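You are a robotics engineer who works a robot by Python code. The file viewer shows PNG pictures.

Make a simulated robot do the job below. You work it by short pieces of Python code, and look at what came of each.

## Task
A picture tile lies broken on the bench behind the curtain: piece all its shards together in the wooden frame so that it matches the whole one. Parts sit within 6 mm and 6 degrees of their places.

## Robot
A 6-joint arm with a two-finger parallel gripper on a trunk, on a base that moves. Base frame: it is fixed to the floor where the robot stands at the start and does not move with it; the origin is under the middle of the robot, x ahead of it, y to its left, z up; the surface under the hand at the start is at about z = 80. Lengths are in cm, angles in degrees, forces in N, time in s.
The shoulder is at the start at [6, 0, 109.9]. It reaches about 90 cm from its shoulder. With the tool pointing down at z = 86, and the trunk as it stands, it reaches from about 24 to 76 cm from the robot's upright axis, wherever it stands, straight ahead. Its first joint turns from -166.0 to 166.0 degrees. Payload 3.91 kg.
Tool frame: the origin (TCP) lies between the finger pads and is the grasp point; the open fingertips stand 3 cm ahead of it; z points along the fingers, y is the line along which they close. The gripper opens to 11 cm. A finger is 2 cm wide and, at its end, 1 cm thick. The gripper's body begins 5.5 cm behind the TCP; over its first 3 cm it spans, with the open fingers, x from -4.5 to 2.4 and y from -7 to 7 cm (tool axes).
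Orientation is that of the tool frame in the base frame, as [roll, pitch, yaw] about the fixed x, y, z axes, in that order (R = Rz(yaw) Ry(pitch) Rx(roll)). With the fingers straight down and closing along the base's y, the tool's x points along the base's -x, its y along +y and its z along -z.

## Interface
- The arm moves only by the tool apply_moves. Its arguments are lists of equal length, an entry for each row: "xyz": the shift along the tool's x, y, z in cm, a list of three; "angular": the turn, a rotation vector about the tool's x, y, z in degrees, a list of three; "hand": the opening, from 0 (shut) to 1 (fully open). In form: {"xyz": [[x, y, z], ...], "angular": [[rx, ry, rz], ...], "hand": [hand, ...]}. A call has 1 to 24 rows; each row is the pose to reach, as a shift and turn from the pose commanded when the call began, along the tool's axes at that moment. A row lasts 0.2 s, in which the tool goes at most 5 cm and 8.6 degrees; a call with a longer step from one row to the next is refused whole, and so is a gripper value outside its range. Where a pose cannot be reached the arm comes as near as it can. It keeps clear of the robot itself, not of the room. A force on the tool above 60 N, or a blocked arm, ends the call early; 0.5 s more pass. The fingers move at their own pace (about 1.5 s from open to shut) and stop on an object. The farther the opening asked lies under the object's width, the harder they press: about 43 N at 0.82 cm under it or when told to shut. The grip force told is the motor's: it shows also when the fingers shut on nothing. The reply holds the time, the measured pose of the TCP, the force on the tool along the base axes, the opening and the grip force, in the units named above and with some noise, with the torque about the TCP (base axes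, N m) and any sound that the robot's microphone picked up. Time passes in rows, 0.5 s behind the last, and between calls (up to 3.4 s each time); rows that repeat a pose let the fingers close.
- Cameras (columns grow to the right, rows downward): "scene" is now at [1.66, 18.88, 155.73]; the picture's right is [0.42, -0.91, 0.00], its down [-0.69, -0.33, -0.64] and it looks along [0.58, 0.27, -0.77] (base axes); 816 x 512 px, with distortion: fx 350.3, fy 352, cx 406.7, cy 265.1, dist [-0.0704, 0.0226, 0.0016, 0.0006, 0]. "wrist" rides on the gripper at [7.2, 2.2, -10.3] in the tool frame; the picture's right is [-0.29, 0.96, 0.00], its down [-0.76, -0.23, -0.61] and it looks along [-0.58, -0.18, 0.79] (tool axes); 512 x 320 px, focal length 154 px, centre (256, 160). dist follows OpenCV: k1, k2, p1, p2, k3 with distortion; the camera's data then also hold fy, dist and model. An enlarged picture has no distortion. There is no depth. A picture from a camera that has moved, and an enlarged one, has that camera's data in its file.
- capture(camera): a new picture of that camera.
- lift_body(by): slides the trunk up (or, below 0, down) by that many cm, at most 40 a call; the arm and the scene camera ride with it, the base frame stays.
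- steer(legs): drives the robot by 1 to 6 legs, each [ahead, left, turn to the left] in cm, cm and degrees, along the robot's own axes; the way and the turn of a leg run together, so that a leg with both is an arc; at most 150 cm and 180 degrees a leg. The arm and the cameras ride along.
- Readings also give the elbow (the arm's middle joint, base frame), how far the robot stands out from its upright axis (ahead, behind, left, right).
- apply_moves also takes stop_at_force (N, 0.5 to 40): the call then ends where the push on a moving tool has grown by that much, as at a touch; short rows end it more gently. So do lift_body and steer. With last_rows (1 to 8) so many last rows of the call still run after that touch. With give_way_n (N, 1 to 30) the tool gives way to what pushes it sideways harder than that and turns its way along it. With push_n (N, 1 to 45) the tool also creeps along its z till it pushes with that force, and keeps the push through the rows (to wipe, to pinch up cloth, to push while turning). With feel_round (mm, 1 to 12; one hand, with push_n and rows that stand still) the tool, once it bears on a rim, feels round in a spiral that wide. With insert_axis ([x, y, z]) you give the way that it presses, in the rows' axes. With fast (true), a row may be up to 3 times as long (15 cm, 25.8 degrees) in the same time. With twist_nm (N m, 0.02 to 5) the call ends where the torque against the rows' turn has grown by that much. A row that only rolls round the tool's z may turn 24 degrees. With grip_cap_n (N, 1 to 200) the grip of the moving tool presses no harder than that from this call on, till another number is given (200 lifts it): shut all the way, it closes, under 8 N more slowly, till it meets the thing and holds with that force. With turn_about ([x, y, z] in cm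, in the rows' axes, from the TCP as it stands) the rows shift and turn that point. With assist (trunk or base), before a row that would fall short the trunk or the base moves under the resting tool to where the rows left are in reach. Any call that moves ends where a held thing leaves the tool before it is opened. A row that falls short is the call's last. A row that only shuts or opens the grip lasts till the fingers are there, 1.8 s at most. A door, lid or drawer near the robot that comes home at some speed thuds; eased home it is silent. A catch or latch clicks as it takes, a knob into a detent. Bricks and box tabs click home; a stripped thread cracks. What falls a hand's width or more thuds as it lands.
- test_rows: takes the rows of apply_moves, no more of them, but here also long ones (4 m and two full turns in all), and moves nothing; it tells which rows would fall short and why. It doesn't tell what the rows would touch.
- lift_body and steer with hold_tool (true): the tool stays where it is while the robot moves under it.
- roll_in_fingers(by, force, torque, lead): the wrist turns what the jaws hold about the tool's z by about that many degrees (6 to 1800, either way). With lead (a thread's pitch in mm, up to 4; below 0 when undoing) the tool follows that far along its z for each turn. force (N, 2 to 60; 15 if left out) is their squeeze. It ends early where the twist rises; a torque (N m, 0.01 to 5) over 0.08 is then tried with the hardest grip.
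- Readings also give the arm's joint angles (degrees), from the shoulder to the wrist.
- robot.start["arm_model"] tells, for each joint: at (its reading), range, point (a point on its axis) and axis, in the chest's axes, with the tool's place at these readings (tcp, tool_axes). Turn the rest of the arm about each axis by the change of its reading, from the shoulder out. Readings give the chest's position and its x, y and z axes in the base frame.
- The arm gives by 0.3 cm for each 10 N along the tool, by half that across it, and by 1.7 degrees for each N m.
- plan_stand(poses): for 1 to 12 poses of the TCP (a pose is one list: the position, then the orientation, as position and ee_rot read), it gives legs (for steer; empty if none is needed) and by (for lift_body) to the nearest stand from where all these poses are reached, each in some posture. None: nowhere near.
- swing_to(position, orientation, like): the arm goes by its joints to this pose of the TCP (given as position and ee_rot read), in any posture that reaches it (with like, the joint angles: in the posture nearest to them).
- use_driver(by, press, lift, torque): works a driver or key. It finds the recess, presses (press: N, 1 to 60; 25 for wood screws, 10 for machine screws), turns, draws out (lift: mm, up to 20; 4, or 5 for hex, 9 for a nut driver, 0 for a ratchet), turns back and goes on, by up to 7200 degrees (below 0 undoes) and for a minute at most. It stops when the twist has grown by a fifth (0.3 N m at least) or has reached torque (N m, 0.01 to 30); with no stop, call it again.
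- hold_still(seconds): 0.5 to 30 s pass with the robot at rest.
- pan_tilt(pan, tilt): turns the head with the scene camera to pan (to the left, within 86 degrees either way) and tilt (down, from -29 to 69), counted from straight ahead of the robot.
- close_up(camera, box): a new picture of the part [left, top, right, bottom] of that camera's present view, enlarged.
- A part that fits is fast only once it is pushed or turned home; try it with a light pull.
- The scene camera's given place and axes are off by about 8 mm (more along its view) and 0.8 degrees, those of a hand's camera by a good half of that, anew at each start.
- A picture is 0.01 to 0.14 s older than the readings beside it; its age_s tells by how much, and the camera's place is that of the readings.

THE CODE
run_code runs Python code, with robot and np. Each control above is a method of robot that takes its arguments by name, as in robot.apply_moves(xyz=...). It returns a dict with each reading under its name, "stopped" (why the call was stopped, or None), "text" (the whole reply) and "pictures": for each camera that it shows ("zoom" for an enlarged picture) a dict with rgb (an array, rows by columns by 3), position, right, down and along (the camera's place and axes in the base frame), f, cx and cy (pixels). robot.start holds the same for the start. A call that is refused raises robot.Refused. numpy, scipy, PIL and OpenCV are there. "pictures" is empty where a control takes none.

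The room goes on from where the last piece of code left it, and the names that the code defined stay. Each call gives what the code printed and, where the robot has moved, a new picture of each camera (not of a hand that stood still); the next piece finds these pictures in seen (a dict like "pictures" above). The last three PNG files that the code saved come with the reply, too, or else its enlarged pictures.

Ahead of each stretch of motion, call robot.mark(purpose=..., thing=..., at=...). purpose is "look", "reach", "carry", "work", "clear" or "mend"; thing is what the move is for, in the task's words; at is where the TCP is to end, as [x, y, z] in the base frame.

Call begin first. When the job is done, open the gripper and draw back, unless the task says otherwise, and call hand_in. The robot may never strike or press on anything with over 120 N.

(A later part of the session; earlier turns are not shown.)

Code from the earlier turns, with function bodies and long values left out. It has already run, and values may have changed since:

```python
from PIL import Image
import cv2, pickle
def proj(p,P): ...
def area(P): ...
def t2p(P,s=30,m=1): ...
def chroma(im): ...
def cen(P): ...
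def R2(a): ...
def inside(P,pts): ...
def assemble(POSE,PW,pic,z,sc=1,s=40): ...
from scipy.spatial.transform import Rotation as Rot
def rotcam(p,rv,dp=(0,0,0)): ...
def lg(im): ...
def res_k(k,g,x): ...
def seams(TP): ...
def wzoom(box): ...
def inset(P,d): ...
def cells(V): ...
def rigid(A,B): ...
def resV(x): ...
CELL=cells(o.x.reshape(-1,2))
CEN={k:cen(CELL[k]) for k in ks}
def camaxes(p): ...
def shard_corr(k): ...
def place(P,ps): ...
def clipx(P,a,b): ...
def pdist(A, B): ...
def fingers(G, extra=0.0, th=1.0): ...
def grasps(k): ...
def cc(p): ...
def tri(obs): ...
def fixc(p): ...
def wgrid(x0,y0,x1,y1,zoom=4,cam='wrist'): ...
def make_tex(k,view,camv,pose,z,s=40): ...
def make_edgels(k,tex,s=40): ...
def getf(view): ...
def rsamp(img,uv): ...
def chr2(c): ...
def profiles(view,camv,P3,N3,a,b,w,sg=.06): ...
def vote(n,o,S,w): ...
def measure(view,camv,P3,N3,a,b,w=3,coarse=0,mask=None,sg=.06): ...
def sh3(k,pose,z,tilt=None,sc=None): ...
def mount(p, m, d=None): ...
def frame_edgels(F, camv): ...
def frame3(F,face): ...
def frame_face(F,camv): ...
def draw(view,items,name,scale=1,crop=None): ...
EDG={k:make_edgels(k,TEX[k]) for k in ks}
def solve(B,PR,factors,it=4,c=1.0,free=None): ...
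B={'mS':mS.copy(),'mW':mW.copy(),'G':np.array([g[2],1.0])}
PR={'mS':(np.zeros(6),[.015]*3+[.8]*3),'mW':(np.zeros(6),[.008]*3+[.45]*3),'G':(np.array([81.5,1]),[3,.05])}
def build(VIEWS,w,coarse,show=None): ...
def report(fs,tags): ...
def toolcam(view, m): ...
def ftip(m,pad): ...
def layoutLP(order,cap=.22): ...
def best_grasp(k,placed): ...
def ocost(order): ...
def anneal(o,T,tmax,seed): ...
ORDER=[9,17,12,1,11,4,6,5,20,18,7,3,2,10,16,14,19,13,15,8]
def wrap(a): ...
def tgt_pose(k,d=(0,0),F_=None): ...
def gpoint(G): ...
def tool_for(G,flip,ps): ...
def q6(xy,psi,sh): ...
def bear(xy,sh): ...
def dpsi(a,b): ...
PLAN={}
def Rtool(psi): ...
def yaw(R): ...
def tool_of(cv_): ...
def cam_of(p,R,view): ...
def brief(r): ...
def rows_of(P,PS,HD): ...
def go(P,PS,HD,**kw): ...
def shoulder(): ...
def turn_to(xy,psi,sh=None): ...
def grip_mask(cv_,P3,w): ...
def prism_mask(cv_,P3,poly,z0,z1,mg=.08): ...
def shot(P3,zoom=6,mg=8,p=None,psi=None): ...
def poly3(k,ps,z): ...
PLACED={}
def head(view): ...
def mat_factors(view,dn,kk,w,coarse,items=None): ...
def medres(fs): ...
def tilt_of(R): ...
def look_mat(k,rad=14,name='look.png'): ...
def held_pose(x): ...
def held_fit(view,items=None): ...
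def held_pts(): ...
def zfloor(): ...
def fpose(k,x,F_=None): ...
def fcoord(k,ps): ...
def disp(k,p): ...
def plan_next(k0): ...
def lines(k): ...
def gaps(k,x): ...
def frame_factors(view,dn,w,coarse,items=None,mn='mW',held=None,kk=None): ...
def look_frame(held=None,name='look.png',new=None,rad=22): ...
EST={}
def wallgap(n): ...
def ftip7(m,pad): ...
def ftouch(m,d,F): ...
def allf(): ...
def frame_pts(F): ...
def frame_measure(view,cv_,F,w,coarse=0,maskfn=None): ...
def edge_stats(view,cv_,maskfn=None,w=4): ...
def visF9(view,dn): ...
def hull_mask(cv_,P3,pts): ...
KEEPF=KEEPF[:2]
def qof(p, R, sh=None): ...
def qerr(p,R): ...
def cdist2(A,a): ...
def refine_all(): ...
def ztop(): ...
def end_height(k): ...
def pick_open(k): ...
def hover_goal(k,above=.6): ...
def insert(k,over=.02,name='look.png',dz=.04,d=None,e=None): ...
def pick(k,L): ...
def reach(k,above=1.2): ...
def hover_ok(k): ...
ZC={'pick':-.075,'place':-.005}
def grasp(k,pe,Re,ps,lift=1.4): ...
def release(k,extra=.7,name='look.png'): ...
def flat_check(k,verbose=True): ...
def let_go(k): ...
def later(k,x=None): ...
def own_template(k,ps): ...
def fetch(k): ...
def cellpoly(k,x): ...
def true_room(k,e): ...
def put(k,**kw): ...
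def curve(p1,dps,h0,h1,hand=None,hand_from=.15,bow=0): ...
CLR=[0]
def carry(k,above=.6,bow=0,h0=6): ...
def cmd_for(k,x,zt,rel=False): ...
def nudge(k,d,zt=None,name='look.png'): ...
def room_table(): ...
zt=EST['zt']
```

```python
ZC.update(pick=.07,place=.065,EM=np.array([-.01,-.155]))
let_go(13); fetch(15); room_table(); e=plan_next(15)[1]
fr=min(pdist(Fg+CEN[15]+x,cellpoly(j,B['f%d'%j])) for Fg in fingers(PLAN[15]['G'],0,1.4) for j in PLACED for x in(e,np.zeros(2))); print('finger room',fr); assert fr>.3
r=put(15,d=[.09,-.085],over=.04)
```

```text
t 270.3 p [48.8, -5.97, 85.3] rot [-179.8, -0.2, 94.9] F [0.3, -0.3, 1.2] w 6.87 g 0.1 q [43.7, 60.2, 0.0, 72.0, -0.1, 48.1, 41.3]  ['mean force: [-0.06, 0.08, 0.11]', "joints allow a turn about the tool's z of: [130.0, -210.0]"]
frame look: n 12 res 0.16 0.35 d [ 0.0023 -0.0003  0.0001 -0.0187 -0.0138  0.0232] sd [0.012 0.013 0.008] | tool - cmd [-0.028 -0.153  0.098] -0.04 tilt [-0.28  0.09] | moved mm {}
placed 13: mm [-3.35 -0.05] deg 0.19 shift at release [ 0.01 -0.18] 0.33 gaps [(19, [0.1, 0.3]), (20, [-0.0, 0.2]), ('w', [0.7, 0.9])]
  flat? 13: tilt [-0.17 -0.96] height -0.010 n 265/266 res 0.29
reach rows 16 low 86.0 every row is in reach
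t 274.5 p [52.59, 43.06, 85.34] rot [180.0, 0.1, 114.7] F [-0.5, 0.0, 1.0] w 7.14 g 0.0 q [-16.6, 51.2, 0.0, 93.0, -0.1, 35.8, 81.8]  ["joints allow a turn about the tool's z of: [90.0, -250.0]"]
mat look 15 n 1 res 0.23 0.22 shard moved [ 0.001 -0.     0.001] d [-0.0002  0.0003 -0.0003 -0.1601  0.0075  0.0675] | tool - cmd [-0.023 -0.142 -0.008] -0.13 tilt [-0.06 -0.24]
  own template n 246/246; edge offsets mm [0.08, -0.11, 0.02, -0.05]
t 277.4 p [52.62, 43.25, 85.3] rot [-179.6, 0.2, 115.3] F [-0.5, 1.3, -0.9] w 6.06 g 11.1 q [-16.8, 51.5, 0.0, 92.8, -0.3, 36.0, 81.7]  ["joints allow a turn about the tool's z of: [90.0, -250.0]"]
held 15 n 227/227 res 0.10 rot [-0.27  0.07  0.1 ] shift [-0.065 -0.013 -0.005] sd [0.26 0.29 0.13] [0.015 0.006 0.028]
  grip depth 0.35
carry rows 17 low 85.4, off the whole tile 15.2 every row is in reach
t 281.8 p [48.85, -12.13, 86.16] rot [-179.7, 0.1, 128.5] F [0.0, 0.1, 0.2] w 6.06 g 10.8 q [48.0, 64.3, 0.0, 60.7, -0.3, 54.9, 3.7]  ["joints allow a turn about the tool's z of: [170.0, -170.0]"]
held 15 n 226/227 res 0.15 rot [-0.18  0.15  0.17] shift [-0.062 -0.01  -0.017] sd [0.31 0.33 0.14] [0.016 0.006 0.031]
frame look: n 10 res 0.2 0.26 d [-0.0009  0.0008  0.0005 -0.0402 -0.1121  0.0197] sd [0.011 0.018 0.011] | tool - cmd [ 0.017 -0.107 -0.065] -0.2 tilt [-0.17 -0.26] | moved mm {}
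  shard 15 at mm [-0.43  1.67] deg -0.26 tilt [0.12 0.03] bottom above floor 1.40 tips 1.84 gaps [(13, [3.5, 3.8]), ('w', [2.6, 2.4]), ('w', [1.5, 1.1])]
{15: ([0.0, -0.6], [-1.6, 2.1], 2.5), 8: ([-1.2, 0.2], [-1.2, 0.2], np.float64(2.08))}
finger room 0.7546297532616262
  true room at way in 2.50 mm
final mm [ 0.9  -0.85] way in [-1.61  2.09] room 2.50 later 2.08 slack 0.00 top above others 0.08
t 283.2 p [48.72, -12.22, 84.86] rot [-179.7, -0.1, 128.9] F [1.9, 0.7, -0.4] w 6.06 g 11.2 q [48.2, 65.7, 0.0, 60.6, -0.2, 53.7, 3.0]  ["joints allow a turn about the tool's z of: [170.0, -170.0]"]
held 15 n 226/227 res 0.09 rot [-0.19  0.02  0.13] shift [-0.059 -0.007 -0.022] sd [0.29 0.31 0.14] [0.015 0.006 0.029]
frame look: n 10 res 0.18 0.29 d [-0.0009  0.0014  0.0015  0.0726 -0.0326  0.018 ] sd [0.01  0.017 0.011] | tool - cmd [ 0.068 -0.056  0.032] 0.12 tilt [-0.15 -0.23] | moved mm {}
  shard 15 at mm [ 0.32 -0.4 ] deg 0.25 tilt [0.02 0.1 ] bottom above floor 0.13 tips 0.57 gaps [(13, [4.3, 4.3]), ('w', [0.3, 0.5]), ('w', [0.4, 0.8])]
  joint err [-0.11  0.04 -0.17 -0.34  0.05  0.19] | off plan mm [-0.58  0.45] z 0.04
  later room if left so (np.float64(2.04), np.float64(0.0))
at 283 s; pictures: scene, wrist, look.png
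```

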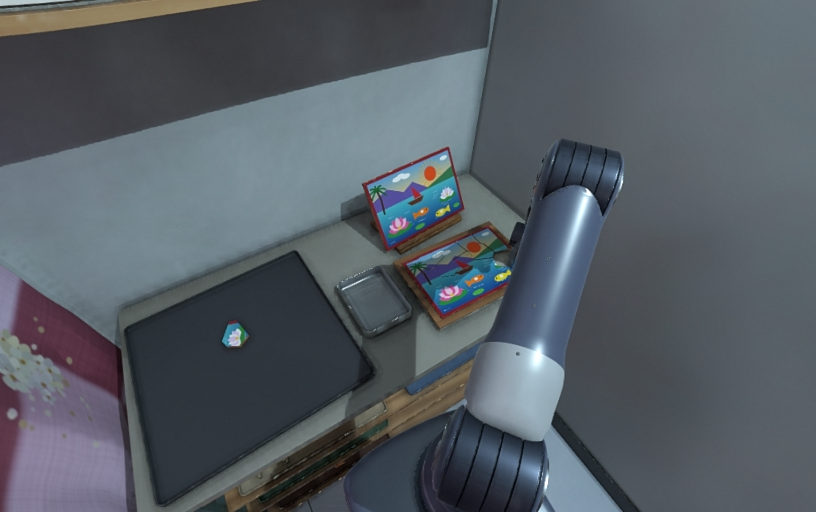

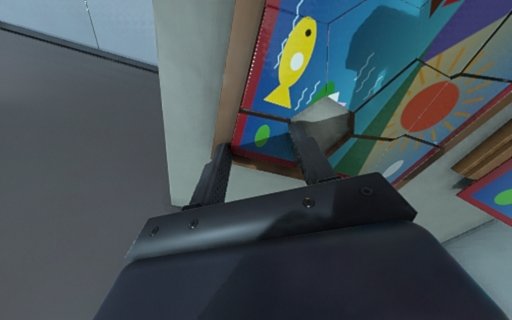

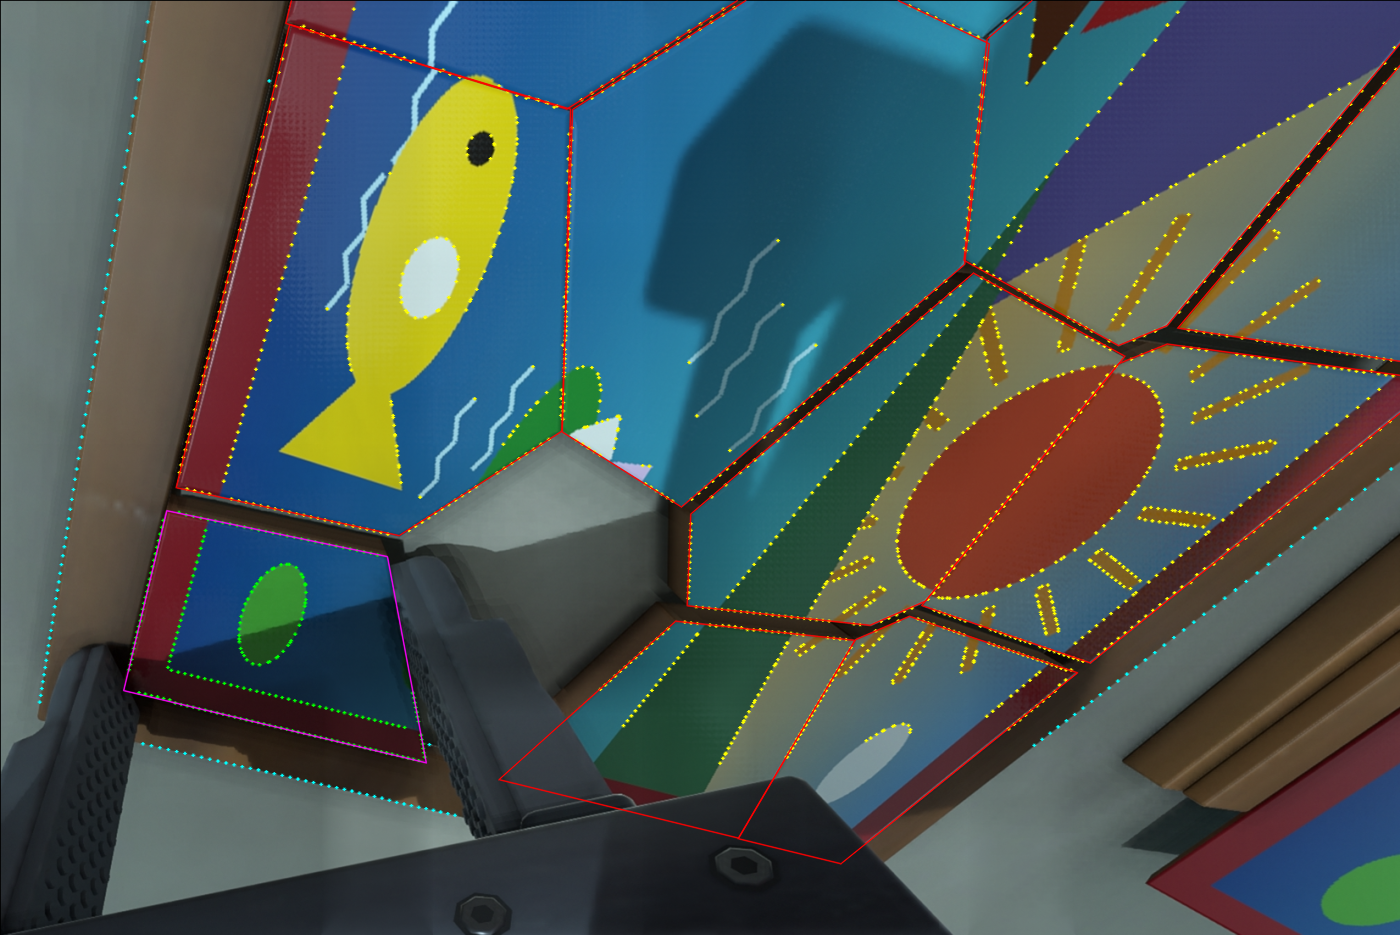

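```python
ZC.update(pick=.07,place=.06,EM=np.array([.005,-.14]))
let_go(15); fetch(8); print(plan_next(8),lines(8))
```

```text
t 283.8 p [48.52, -12.16, 84.75] rot [-179.9, -0.1, 128.8] F [-0.5, 0.3, 0.0] w 6.76 g 0.1 q [48.3, 65.5, 0.0, 60.9, -0.2, 53.6, 2.9]  ['mean force: [1.4, 0.24, -0.09]', "joints allow a turn about the tool's z of: [170.0, -170.0]"]
frame look: n 11 res 0.11 0.26 d [-0.0009  0.0001  0.0009  0.1125 -0.0544 -0.0925] sd [0.01  0.017 0.011] | tool - cmd [-0.093 -0.078  0.062] 0.04 tilt [-0.16 -0.15] | moved mm {15: [np.float64(0.2), np.float64(-0.0), np.float64(-0.3)]}
placed 15: mm [ 0.56 -0.43] deg -0.01 shift at release [ 0.24 -0.04] -0.25 gaps [(13, [4.4, 4.5]), ('w', [0.4, 0.4]), ('w', [0.3, 0.3])]
  flat? 15: tilt [0.11 0.4 ] height 0.036 n 246/246 res 0.13
reach rows 21 low 87.2 every row is in reach
t 289.0 p [61.13, 62.44, 85.56] rot [-179.8, 0.3, 69.1] F [0.2, 0.3, -0.1] w 7.99 g 0.2 q [-32.2, 68.3, 0.0, 53.2, 0.0, 58.8, 143.0]  ["joints allow a turn about the tool's z of: [30.0, -310.0]"]
mat look 8 n 1 res 0.24 0.23 shard moved [ 0.001 -0.    -0.   ] d [ 0.0002  0.0005 -0.0002 -0.1969  0.0457  0.0115] | tool - cmd [-0.009 -0.093  0.011] 0.13 tilt [-0.42 -0.2 ]
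  own template n 293/330; edge offsets mm [0.07, -0.02, 0.13, 0.06, 0.09, 0.01]
t 291.5 p [61.13, 62.71, 85.18] rot [-179.7, 0.2, 68.6] F [-0.3, -1.1, 0.2] w 6.85 g 10.0 q [-32.2, 68.7, 0.0, 52.7, 0.2, 58.8, 143.4]  ["joints allow a turn about the tool's z of: [30.0, -310.0]"]
held 8 n 249/275 res 0.14 rot [-0.29  0.22 -0.29] shift [ 0.02   0.001 -0.023] sd [0.26 0.24 0.16] [0.011 0.004 0.018]
  grip depth 0.37
carry rows 20 low 86.9, off the whole tile 9.7 every row is in reach
t 296.4 p [53.66, -9.94, 86.14] rot [179.9, 0.1, -5.4] F [0.0, 0.8, -0.8] w 6.84 g 12.5 q [43.2, 66.7, 0.0, 55.3, -0.3, 58.1, 142.2]  ["joints allow a turn about the tool's z of: [30.0, -310.0]"]
held 8 n 263/273 res 0.21 rot [-0.16  0.44 -0.21] shift [ 0.02 -0.   -0.02] sd [0.3  0.26 0.18] [0.013 0.005 0.021]
frame look: n 20 res 0.28 0.25 d [-0.0003 -0.0008  0.0011 -0.11   -0.0181 -0.0483] sd [0.014 0.008 0.008] | tool - cmd [-0.085 -0.093  0.065] 0.0 tilt [-0.31 -0.08] | moved mm {}
  shard 8 at mm [-0.31 -0.82] deg -0.08 tilt [-0.11  0.28] bottom above floor 1.51 tips 1.95 gaps [(14, [3.8, 3.8]), (19, [3.2, 3.4]), (13, [1.9, 1.8]), (15, [0.9, 0.9]), (16, [2.9, 2.9]), ('w', [1.2, 1.2])]
(array([-0.11767181,  0.01629698]), array([-0.11767181,  0.01629698]), np.float64(0.2067444146296178), np.float64(0.2067444146296178), np.float64(0.0)) [(14, array([-0.59426174,  0.80427171]), np.float64(0.3313996178153491)), (19, array([-0.98515443,  0.17167045]), np.float64(0.3395689970332361)), (13, array([-0.59715065, -0.80212911]), np.float64(0.26393993160662105)), (15, array([ 0.55387168, -0.83260204]), np.float64(0.1409960503529056)), (16, array([0.24388544, 0.96980405]), np.float64(0.19385084901133492)), ('w', array([ 1., -0.]), np.float64(0.0890726026316014))]
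at 296 s; pictures: scene, wrist, look.png
```

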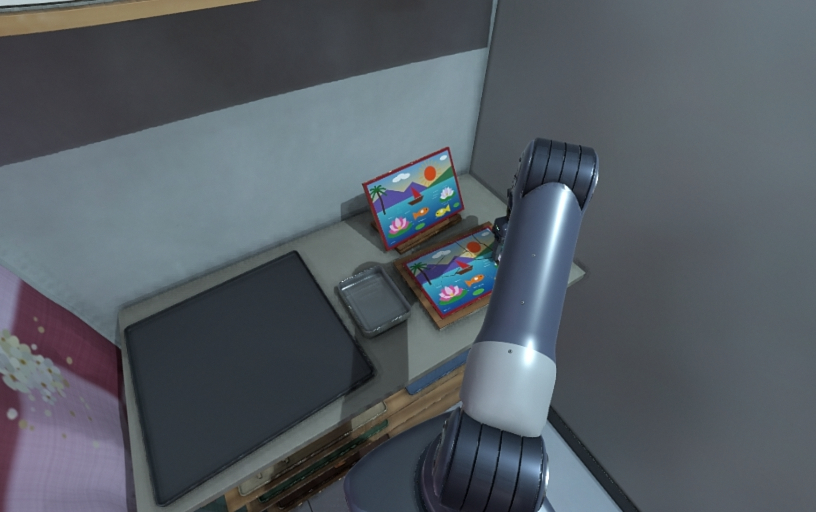

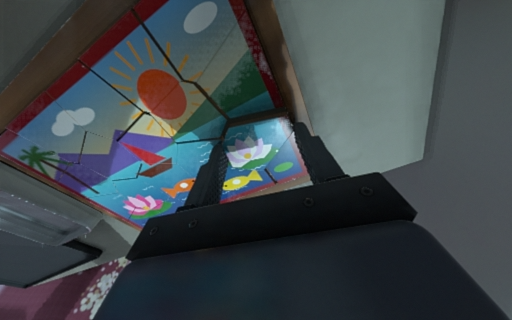

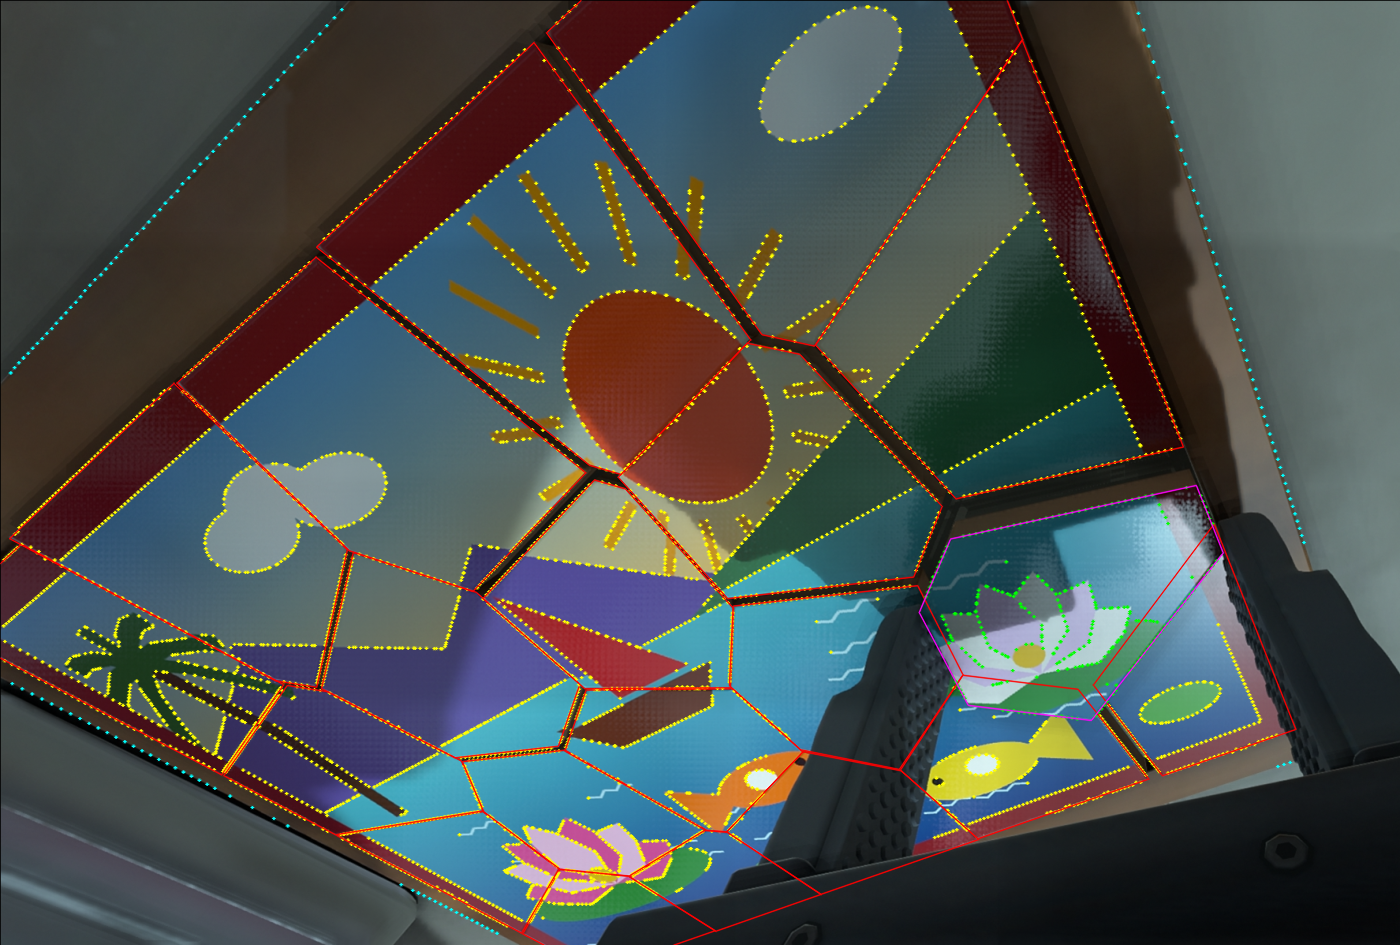

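```python
ZC['beta']=.5
r=insert(8,dz=0,d=[-.115,.015],e=[-.115,.015])
```

```text
final mm [-1.15  0.15] way in [-1.15  0.15] room 2.07 later 2.07 slack 0.00 top above others 0.50
t 297.5 p [53.7, -10.0, 85.1] rot [179.9, 0.1, -5.4] F [-0.5, -0.7, 0.1] w 6.84 g 12.2 q [43.1, 67.8, 0.0, 55.0, -0.3, 57.2, 142.3]  ["joints allow a turn about the tool's z of: [30.0, -310.0]"]
held 8 n 262/273 res 0.15 rot [-0.36  0.25 -0.27] shift [ 0.025  0.001 -0.026] sd [0.29 0.26 0.17] [0.012 0.005 0.021]
frame look: n 19 res 0.21 0.24 d [ 0.0002 -0.0005 -0.0009 -0.1314 -0.0395 -0.0227] sd [0.013 0.007 0.008] | tool - cmd [-0.006 -0.126  0.003] -0.04 tilt [-0.28 -0.12] | moved mm {}
  shard 8 at mm [-0.99  0.54] deg -0.01 tilt [0.06 0.5 ] bottom above floor 0.49 tips 0.92 gaps [(14, [2.3, 2.3]), (19, [2.4, 2.5]), (13, [2.6, 2.5]), (15, [2.4, 2.4]), (16, [1.7, 1.7]), ('w', [1.9, 1.9])]
  joint err [-0.    0.17 -0.38 -0.33  0.34  0.22] | off plan mm [0.16 0.39] z -0.52
at 298 s; pictures: scene, wrist, look.png
```

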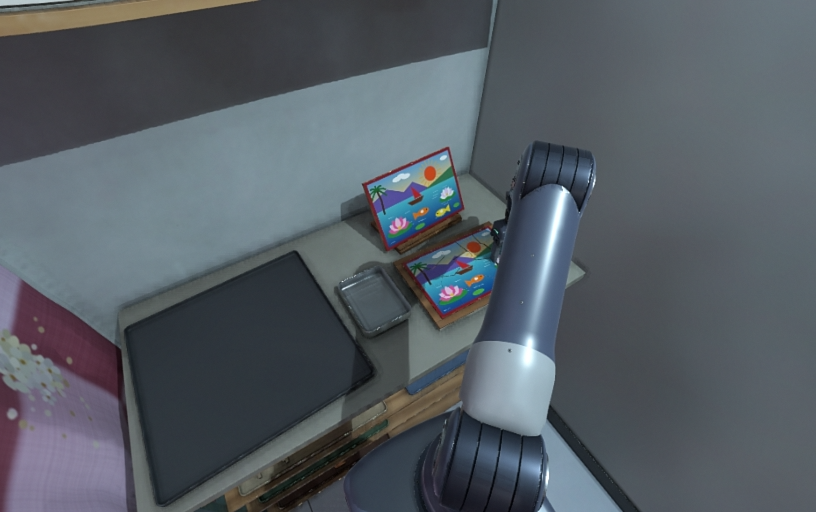

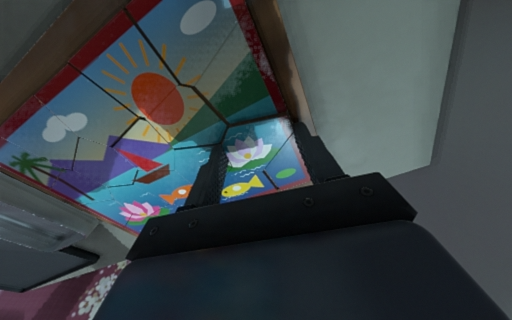

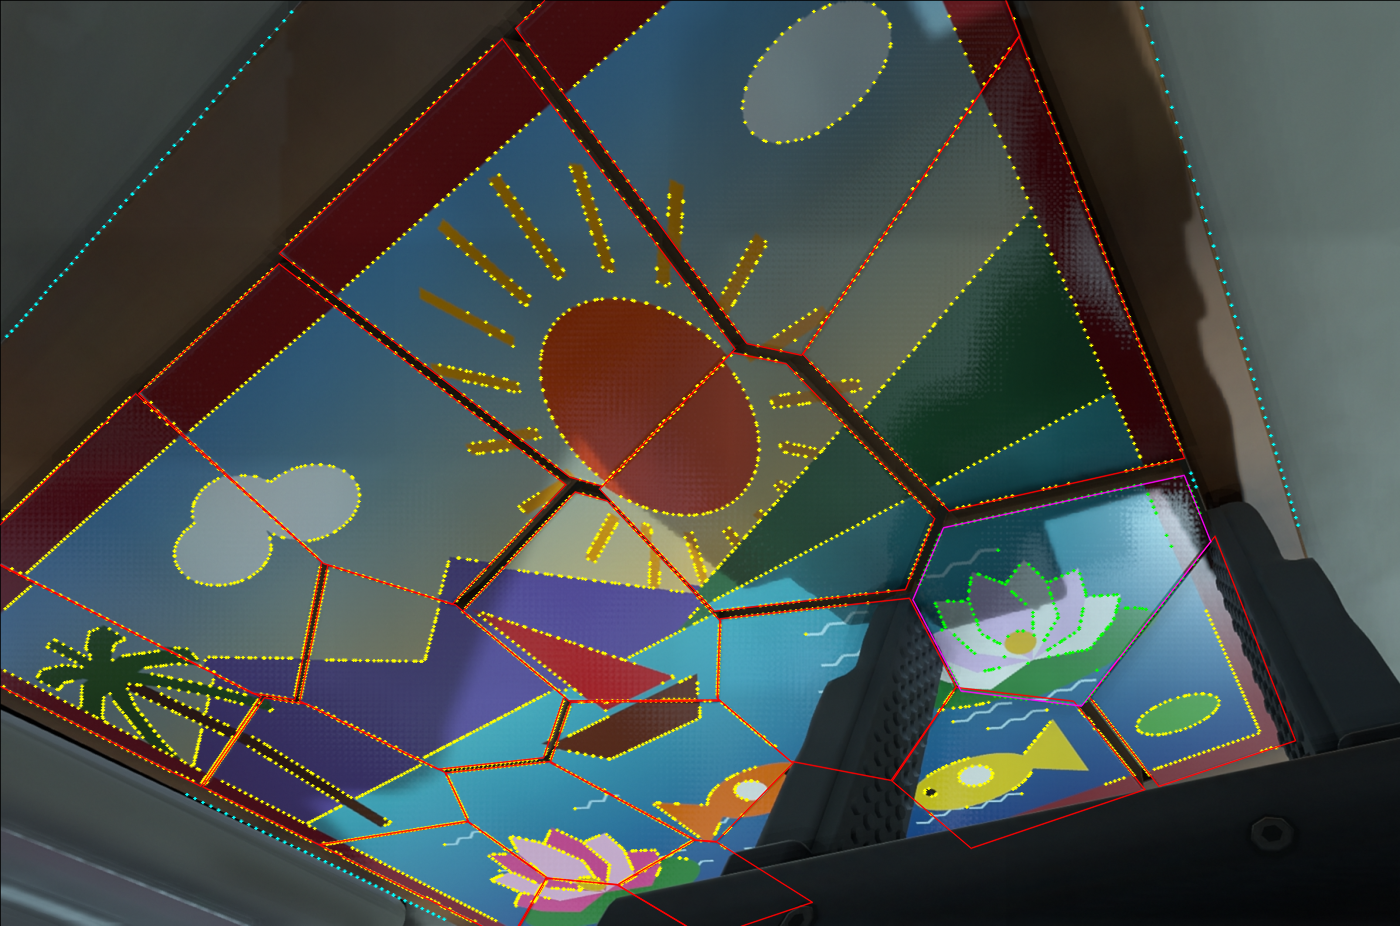

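```python
let_go(8)
goal=np.array([57.,-3,105]); P,PS,HD,low=curve(goal,0,12,-4,hand=11)
t=robot.test_rows(**rows_of(P,PS,HD))['text']; print(len(P),t,CLR); assert t.startswith('every row')
robot.mark(purpose='clear',thing='finished tile in the wooden frame',at=goal.tolist()); r=go(P,PS,HD)
view=shot(frame_pts(B['F'])[0],zoom=6); dn='dend'; B[dn]=np.zeros(6); PR[dn]=(np.zeros(6),[.0012]*3+[.09]*3)
for k in PLACED: PR['f%d'%k]=(B['f%d'%k].copy(),[.2,.2,.05])
for it,(w,co,c) in enumerate(((6,12,3),(4,3,1.5),(3,0,1),(3,0,.8))):
    fs=frame_factors(view,dn,w,co); sd=solve(B,PR,fs,it=4,c=c,free=[dn]+(['f%d'%k for k in PLACED] if it else []))
KEEPF.append((view,dn,fs)); print('factors',len(fs),medres(fs),'frame moved?',B[dn].round(3))
for k in ORDER:
    x=B['f%d'%k]; worst=max(np.linalg.norm(disp(k,p)) for p in CELL[k]); print('%2d off %.1f mm (worst corner %.1f), %.1f deg'%(k,10*np.linalg.norm(x[:2]),10*worst,np.degrees(x[2])),end=''); flat_check(k)
cv_=mount(view,B['mW'],B[dn]); s_=36; v_,u_=np.mgrid[0:25*s_,0:35*s_]; T=np.stack([u_/s_-17.5,12.5-v_/s_],-1)
uv=proj(cv_,np.concatenate([place(T,B['F'][:3]),np.full(u_.shape+(1,),ztop())],-1)).astype(np.float32)
Image.fromarray(cv2.remap(view['rgb'],uv[...,0],uv[...,1],cv2.INTER_CUBIC)).save('final.png')
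```

```text
t 298.1 p [53.68, -10.02, 85.11] rot [179.9, 0.2, -5.4] F [-0.2, 0.4, -0.6] w 7.55 g 0.0 q [43.1, 67.8, 0.0, 55.0, -0.3, 57.3, 142.3]  ['mean force: [-0.08, 0.29, -0.03]', "joints allow a turn about the tool's z of: [30.0, -310.0]"]
frame look: n 20 res 0.2 0.24 d [ 0.0001 -0.0006 -0.0008 -0.1419 -0.0337 -0.0258] sd [0.013 0.007 0.008] | tool - cmd [-0.034 -0.144  0.017] -0.04 tilt [-0.32 -0.09] | moved mm {}
placed 8: mm [-0.96  0.67] deg 0.27 shift at release [0.02 0.13] 0.29 gaps [(14, [2.2, 2.3]), (19, [2.4, 2.6]), (13, [2.6, 2.7]), (15, [2.4, 2.6]), (16, [1.3, 1.7]), ('w', [1.8, 1.9])]
  flat? 8: tilt [-0.33  0.13] height 0.013 n 314/330 res 0.15
9 every row is in reach [np.float64(16.281407678491203)]
t 300.8 p [57.0, -3.26, 104.81] rot [179.9, 0.2, -5.4] F [-0.8, 0.0, 0.0] w 10.93 g 0.1 q [36.0, 48.8, 0.0, 54.5, -0.2, 76.9, 149.3]  ["joints allow a turn about the tool's z of: [20.0, -320.0]"]
factors 21 0.19 frame moved? [ 0.002 -0.001  0.001 -0.127  0.13   0.027]
 9 off 1.6 mm (worst corner 1.6), -0.0 deg  flat? 9: tilt [-0.49 -0.14] height -0.037 n 440/441 res 0.18
17 off 0.9 mm (worst corner 0.9), 0.0 deg  flat? 17: tilt [0.31 0.48] height -0.295 n 239/239 res 0.17
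12 off 1.0 mm (worst corner 1.1), -0.2 deg  flat? 12: tilt [-0.07  0.73] height 0.096 n 186/186 res 0.26
 1 off 1.4 mm (worst corner 1.5), -0.1 deg  flat? 1: tilt [0.   0.16] height -0.160 n 253/259 res 0.16
11 off 1.8 mm (worst corner 1.8), 0.0 deg  flat? 11: tilt [ 1.35 -0.19] height 0.076 n 222/223 res 0.29
 4 off 1.6 mm (worst corner 1.7), 0.2 deg  flat? 4: tilt [-0.13 -0.96] height 0.193 n 201/201 res 0.18
 6 off 2.1 mm (worst corner 2.1), 0.0 deg  flat? 6: tilt [-0.18 -0.27] height 0.133 n 281/281 res 0.21
 5 off 1.8 mm (worst corner 1.9), -0.2 deg  flat? 5: tilt [1.04 1.52] height -0.085 n 230/230 res 0.20
20 off 2.5 mm (worst corner 2.6), 0.1 deg  flat? 20: tilt [ 1.38 -0.83] height 0.167 n 245/247 res 0.24
18 off 2.4 mm (worst corner 2.7), -0.6 deg  flat? 18: tilt [ 1.51 -2.52] height 0.096 n 241/241 res 0.23
 7 off 2.8 mm (worst corner 2.9), 0.2 deg  flat? 7: tilt [0.22 0.91] height -0.097 n 218/218 res 0.27
 3 off 3.2 mm (worst corner 3.2), -0.1 deg  flat? 3: tilt [0.09 0.02] height -0.039 n 269/269 res 0.21
 2 off 0.7 mm (worst corner 0.7), -0.1 deg  flat? 2: tilt [ 1.1  -2.37] height -0.086 n 269/285 res 0.27
10 off 1.4 mm (worst corner 1.4), -0.1 deg  flat? 10: tilt [ 1.24 -3.2 ] height -0.055 n 357/357 res 0.25
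16 off 1.2 mm (worst corner 1.2), -0.1 deg  flat? 16: tilt [0.26 0.68] height 0.010 n 262/263 res 0.25
14 off 2.9 mm (worst corner 2.9), -0.0 deg  flat? 14: tilt [-0.45  0.98] height -0.041 n 309/309 res 0.20
19 off 3.0 mm (worst corner 3.3), -0.5 deg  flat? 19: tilt [-3.1  0.5] height 0.307 n 152/152 res 0.43
13 off 3.5 mm (worst corner 3.5), 0.0 deg  flat? 13: tilt [-1.58 -0.92] height 0.313 n 155/266 res 0.40
15 off 1.2 mm (worst corner 1.3), 0.1 deg  flat? 15: tilt [-0.79 -0.13] height 0.454 n 96/233 res 0.13
 8 off 1.1 mm (worst corner 1.3), 0.3 deg  flat? 8: tilt [0.23 0.89] height -0.148 n 308/330 res 0.17
at 301 s; pictures: scene, wrist, final.png
```

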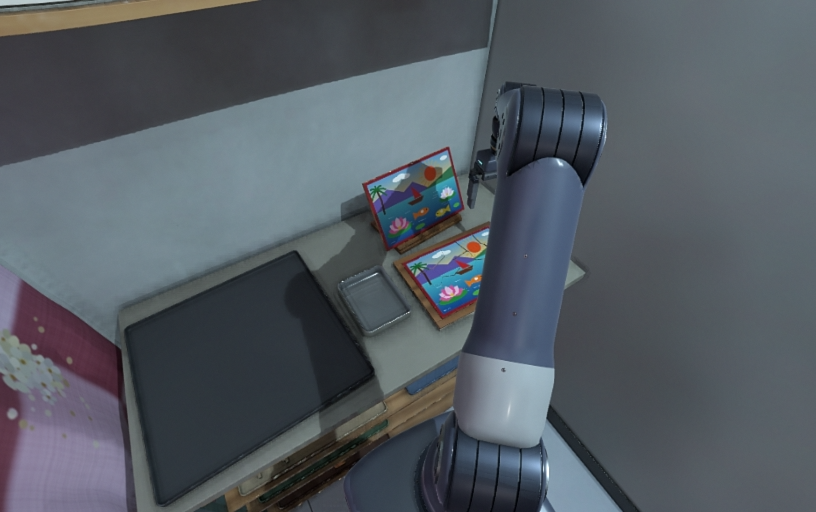

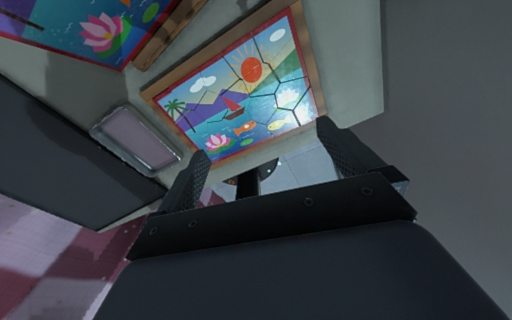

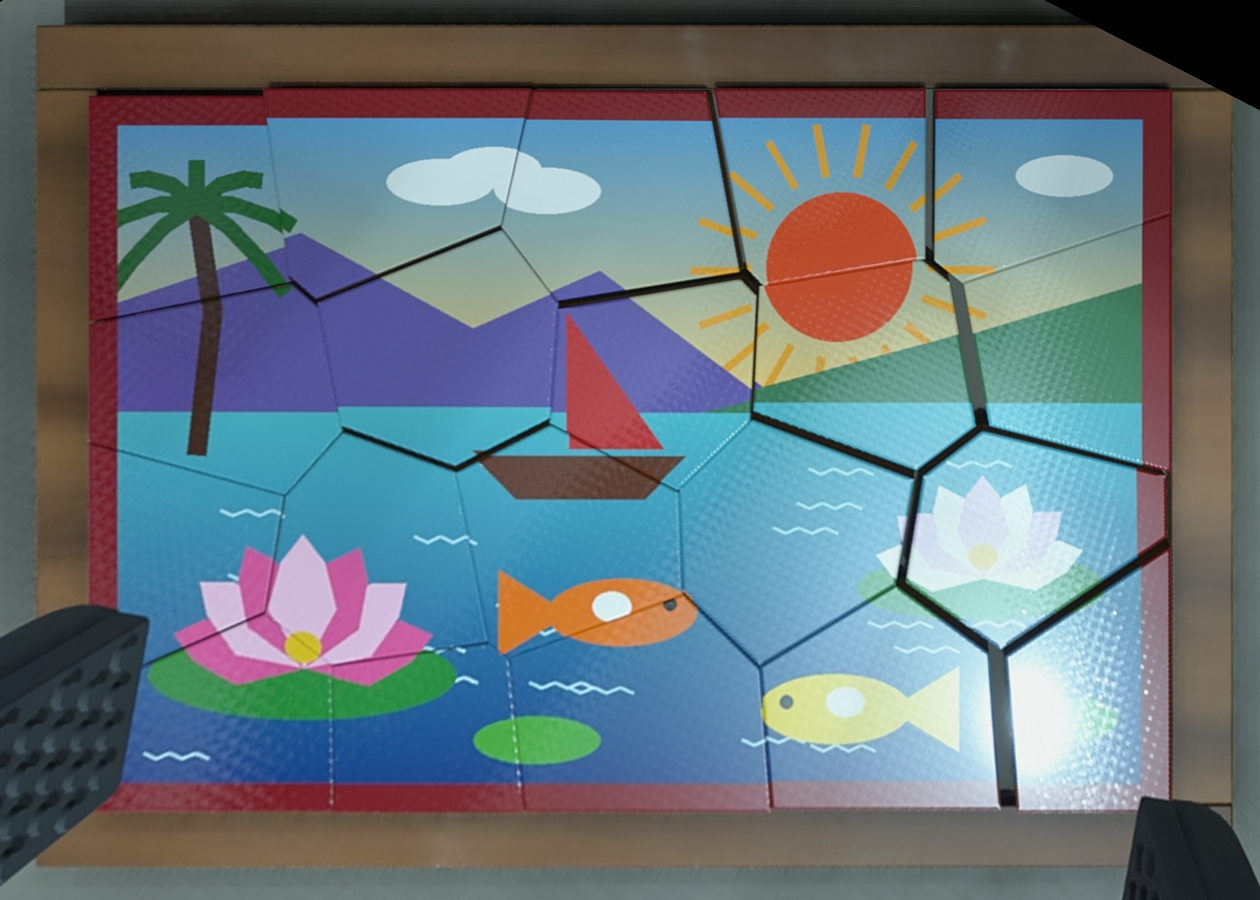

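```python
# per shard: joint fit of shift, height and tilt over the last views in which it already lay in its final place
views=[KEEPF[-1],KEEPF[-2]]
VE=wgrid(390,215,550,335,zoom=6,cam='scene'); B['dse']=np.zeros(6); PR['dse']=(np.zeros(6),[.003]*3+[.2]*3)
seen_k=[9,1,12,17,6,5,4,11,18]
for w,co,c in((6,12,3),(3,0,1)):
    fs=frame_factors(VE,'dse',w,co,mn='mS',kk=seen_k); solve(B,PR,fs,it=4,c=c,free=['dse'])
prev=[kf for kf in KEEPF if kf[0].get('st') and abs(wrap(kf[0]['st']['psi']-np.radians(128.8)))<.03][-1]
for k in ORDER:
    ps=fpose(k,B['f%d'%k]); P3,N3=sh3(k,ps,ztop(),sc=B['G'][1]); c=np.r_[ps[:2],ztop()]; fs=[]
    tr=lambda x,P:(P-c)@Rot.from_rotvec(x[:3]).as_matrix().T+c+x[3:]
    for v,dn,mn in [(KEEPF[-1][0],KEEPF[-1][1],'mW'),(KEEPF[-2][0],KEEPF[-2][1],'mW')]+([(prev[0],prev[1],'mW')] if k!=8 else [])+([(VE,'dse','mS')] if k in seen_k else []):
        cv_=mount(v,B[mn],B[dn]); m=((P3-cv_['position'])@cv_['along']>3)
        if mn=='mW': m&=grip_mask(cv_,P3,v['st']['r']['gripper_width']+.1)
        M=measure(v,cv_,P3,N3,EDG[k]['a'],EDG[k]['b'],w=5,mask=m); ok=M['ok']
        if ok.sum()>30: fs.append((['h'],lambda x,cv_=cv_,ok=ok,M=M:((proj(cv_,tr(x,P3[ok]))-M['q'][ok])*M['n'][ok]).sum(1),.3))
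    Bh={'h':np.zeros(6)}; solve(Bh,{'h':(np.zeros(6),[.1,.1,.1,.5,.5,.5])},fs,it=5,c=1)
    print(k,'views',len(fs),'height mm %.1f'%(10*Bh['h'][5]),'tilt',np.degrees(Bh['h'][:2]).round(1))
Image.fromarray(VE['rgb']).save('final2.png')
```

```text
9 views 3 height mm -0.0 tilt [-0.1 -0. ]
17 views 3 height mm -0.1 tilt [-0.1 -0.2]
12 views 3 height mm -0.1 tilt [0.1 0. ]
1 views 3 height mm -0.0 tilt [ 0.2 -0.2]
11 views 3 height mm -0.0 tilt [-0.4 -0.2]
4 views 3 height mm -0.1 tilt [-0.1  0. ]
6 views 3 height mm -0.1 tilt [-0.1  0.2]
5 views 3 height mm 0.0 tilt [0.  0.2]
20 views 2 height mm -0.0 tilt [ 1.1 -0. ]
18 views 4 height mm 0.1 tilt [-0.   0.1]
7 views 2 height mm -0.2 tilt [-0.   0.3]
3 views 3 height mm 0.0 tilt [ 0.  -0.2]
2 views 3 height mm 0.1 tilt [-0.1  0.1]
10 views 3 height mm 0.1 tilt [-0.1  0.3]
16 views 3 height mm 0.1 tilt [0. 0.]
14 views 3 height mm 0.1 tilt [-0.2  0.3]
19 views 3 height mm 0.1 tilt [-0. -0.]
13 views 3 height mm 0.2 tilt [-0.3  0. ]
15 views 3 height mm 0.1 tilt [-0.1 -0. ]
8 views 2 height mm -0.0 tilt [-0.1  0.2]
at 301 s; pictures: final2.png
```

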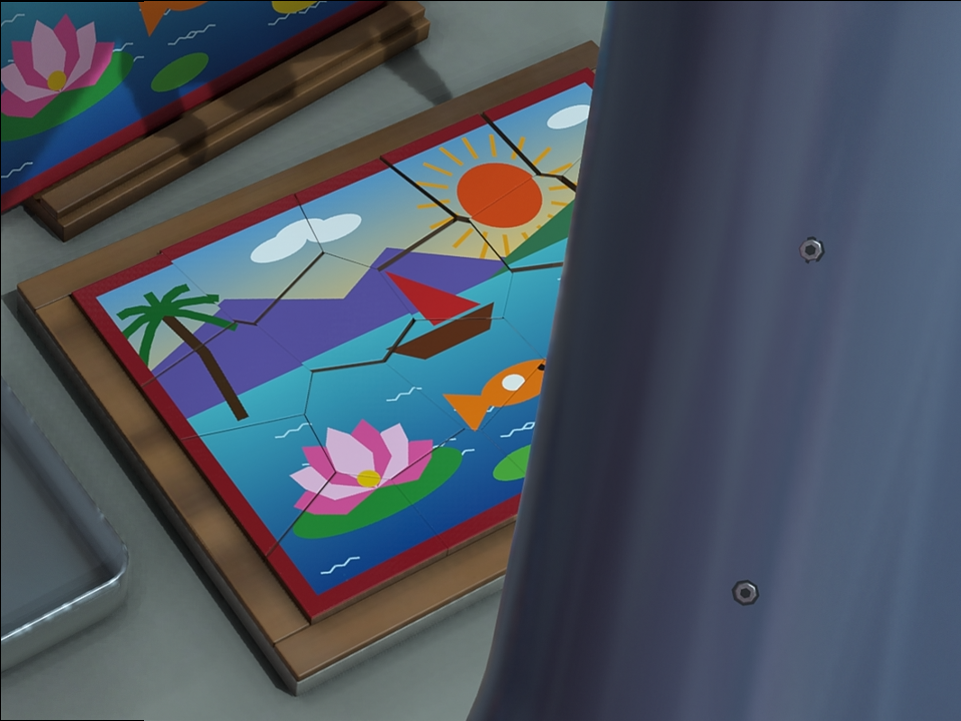

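Request:
hand_in()

```text
Handed in.
```

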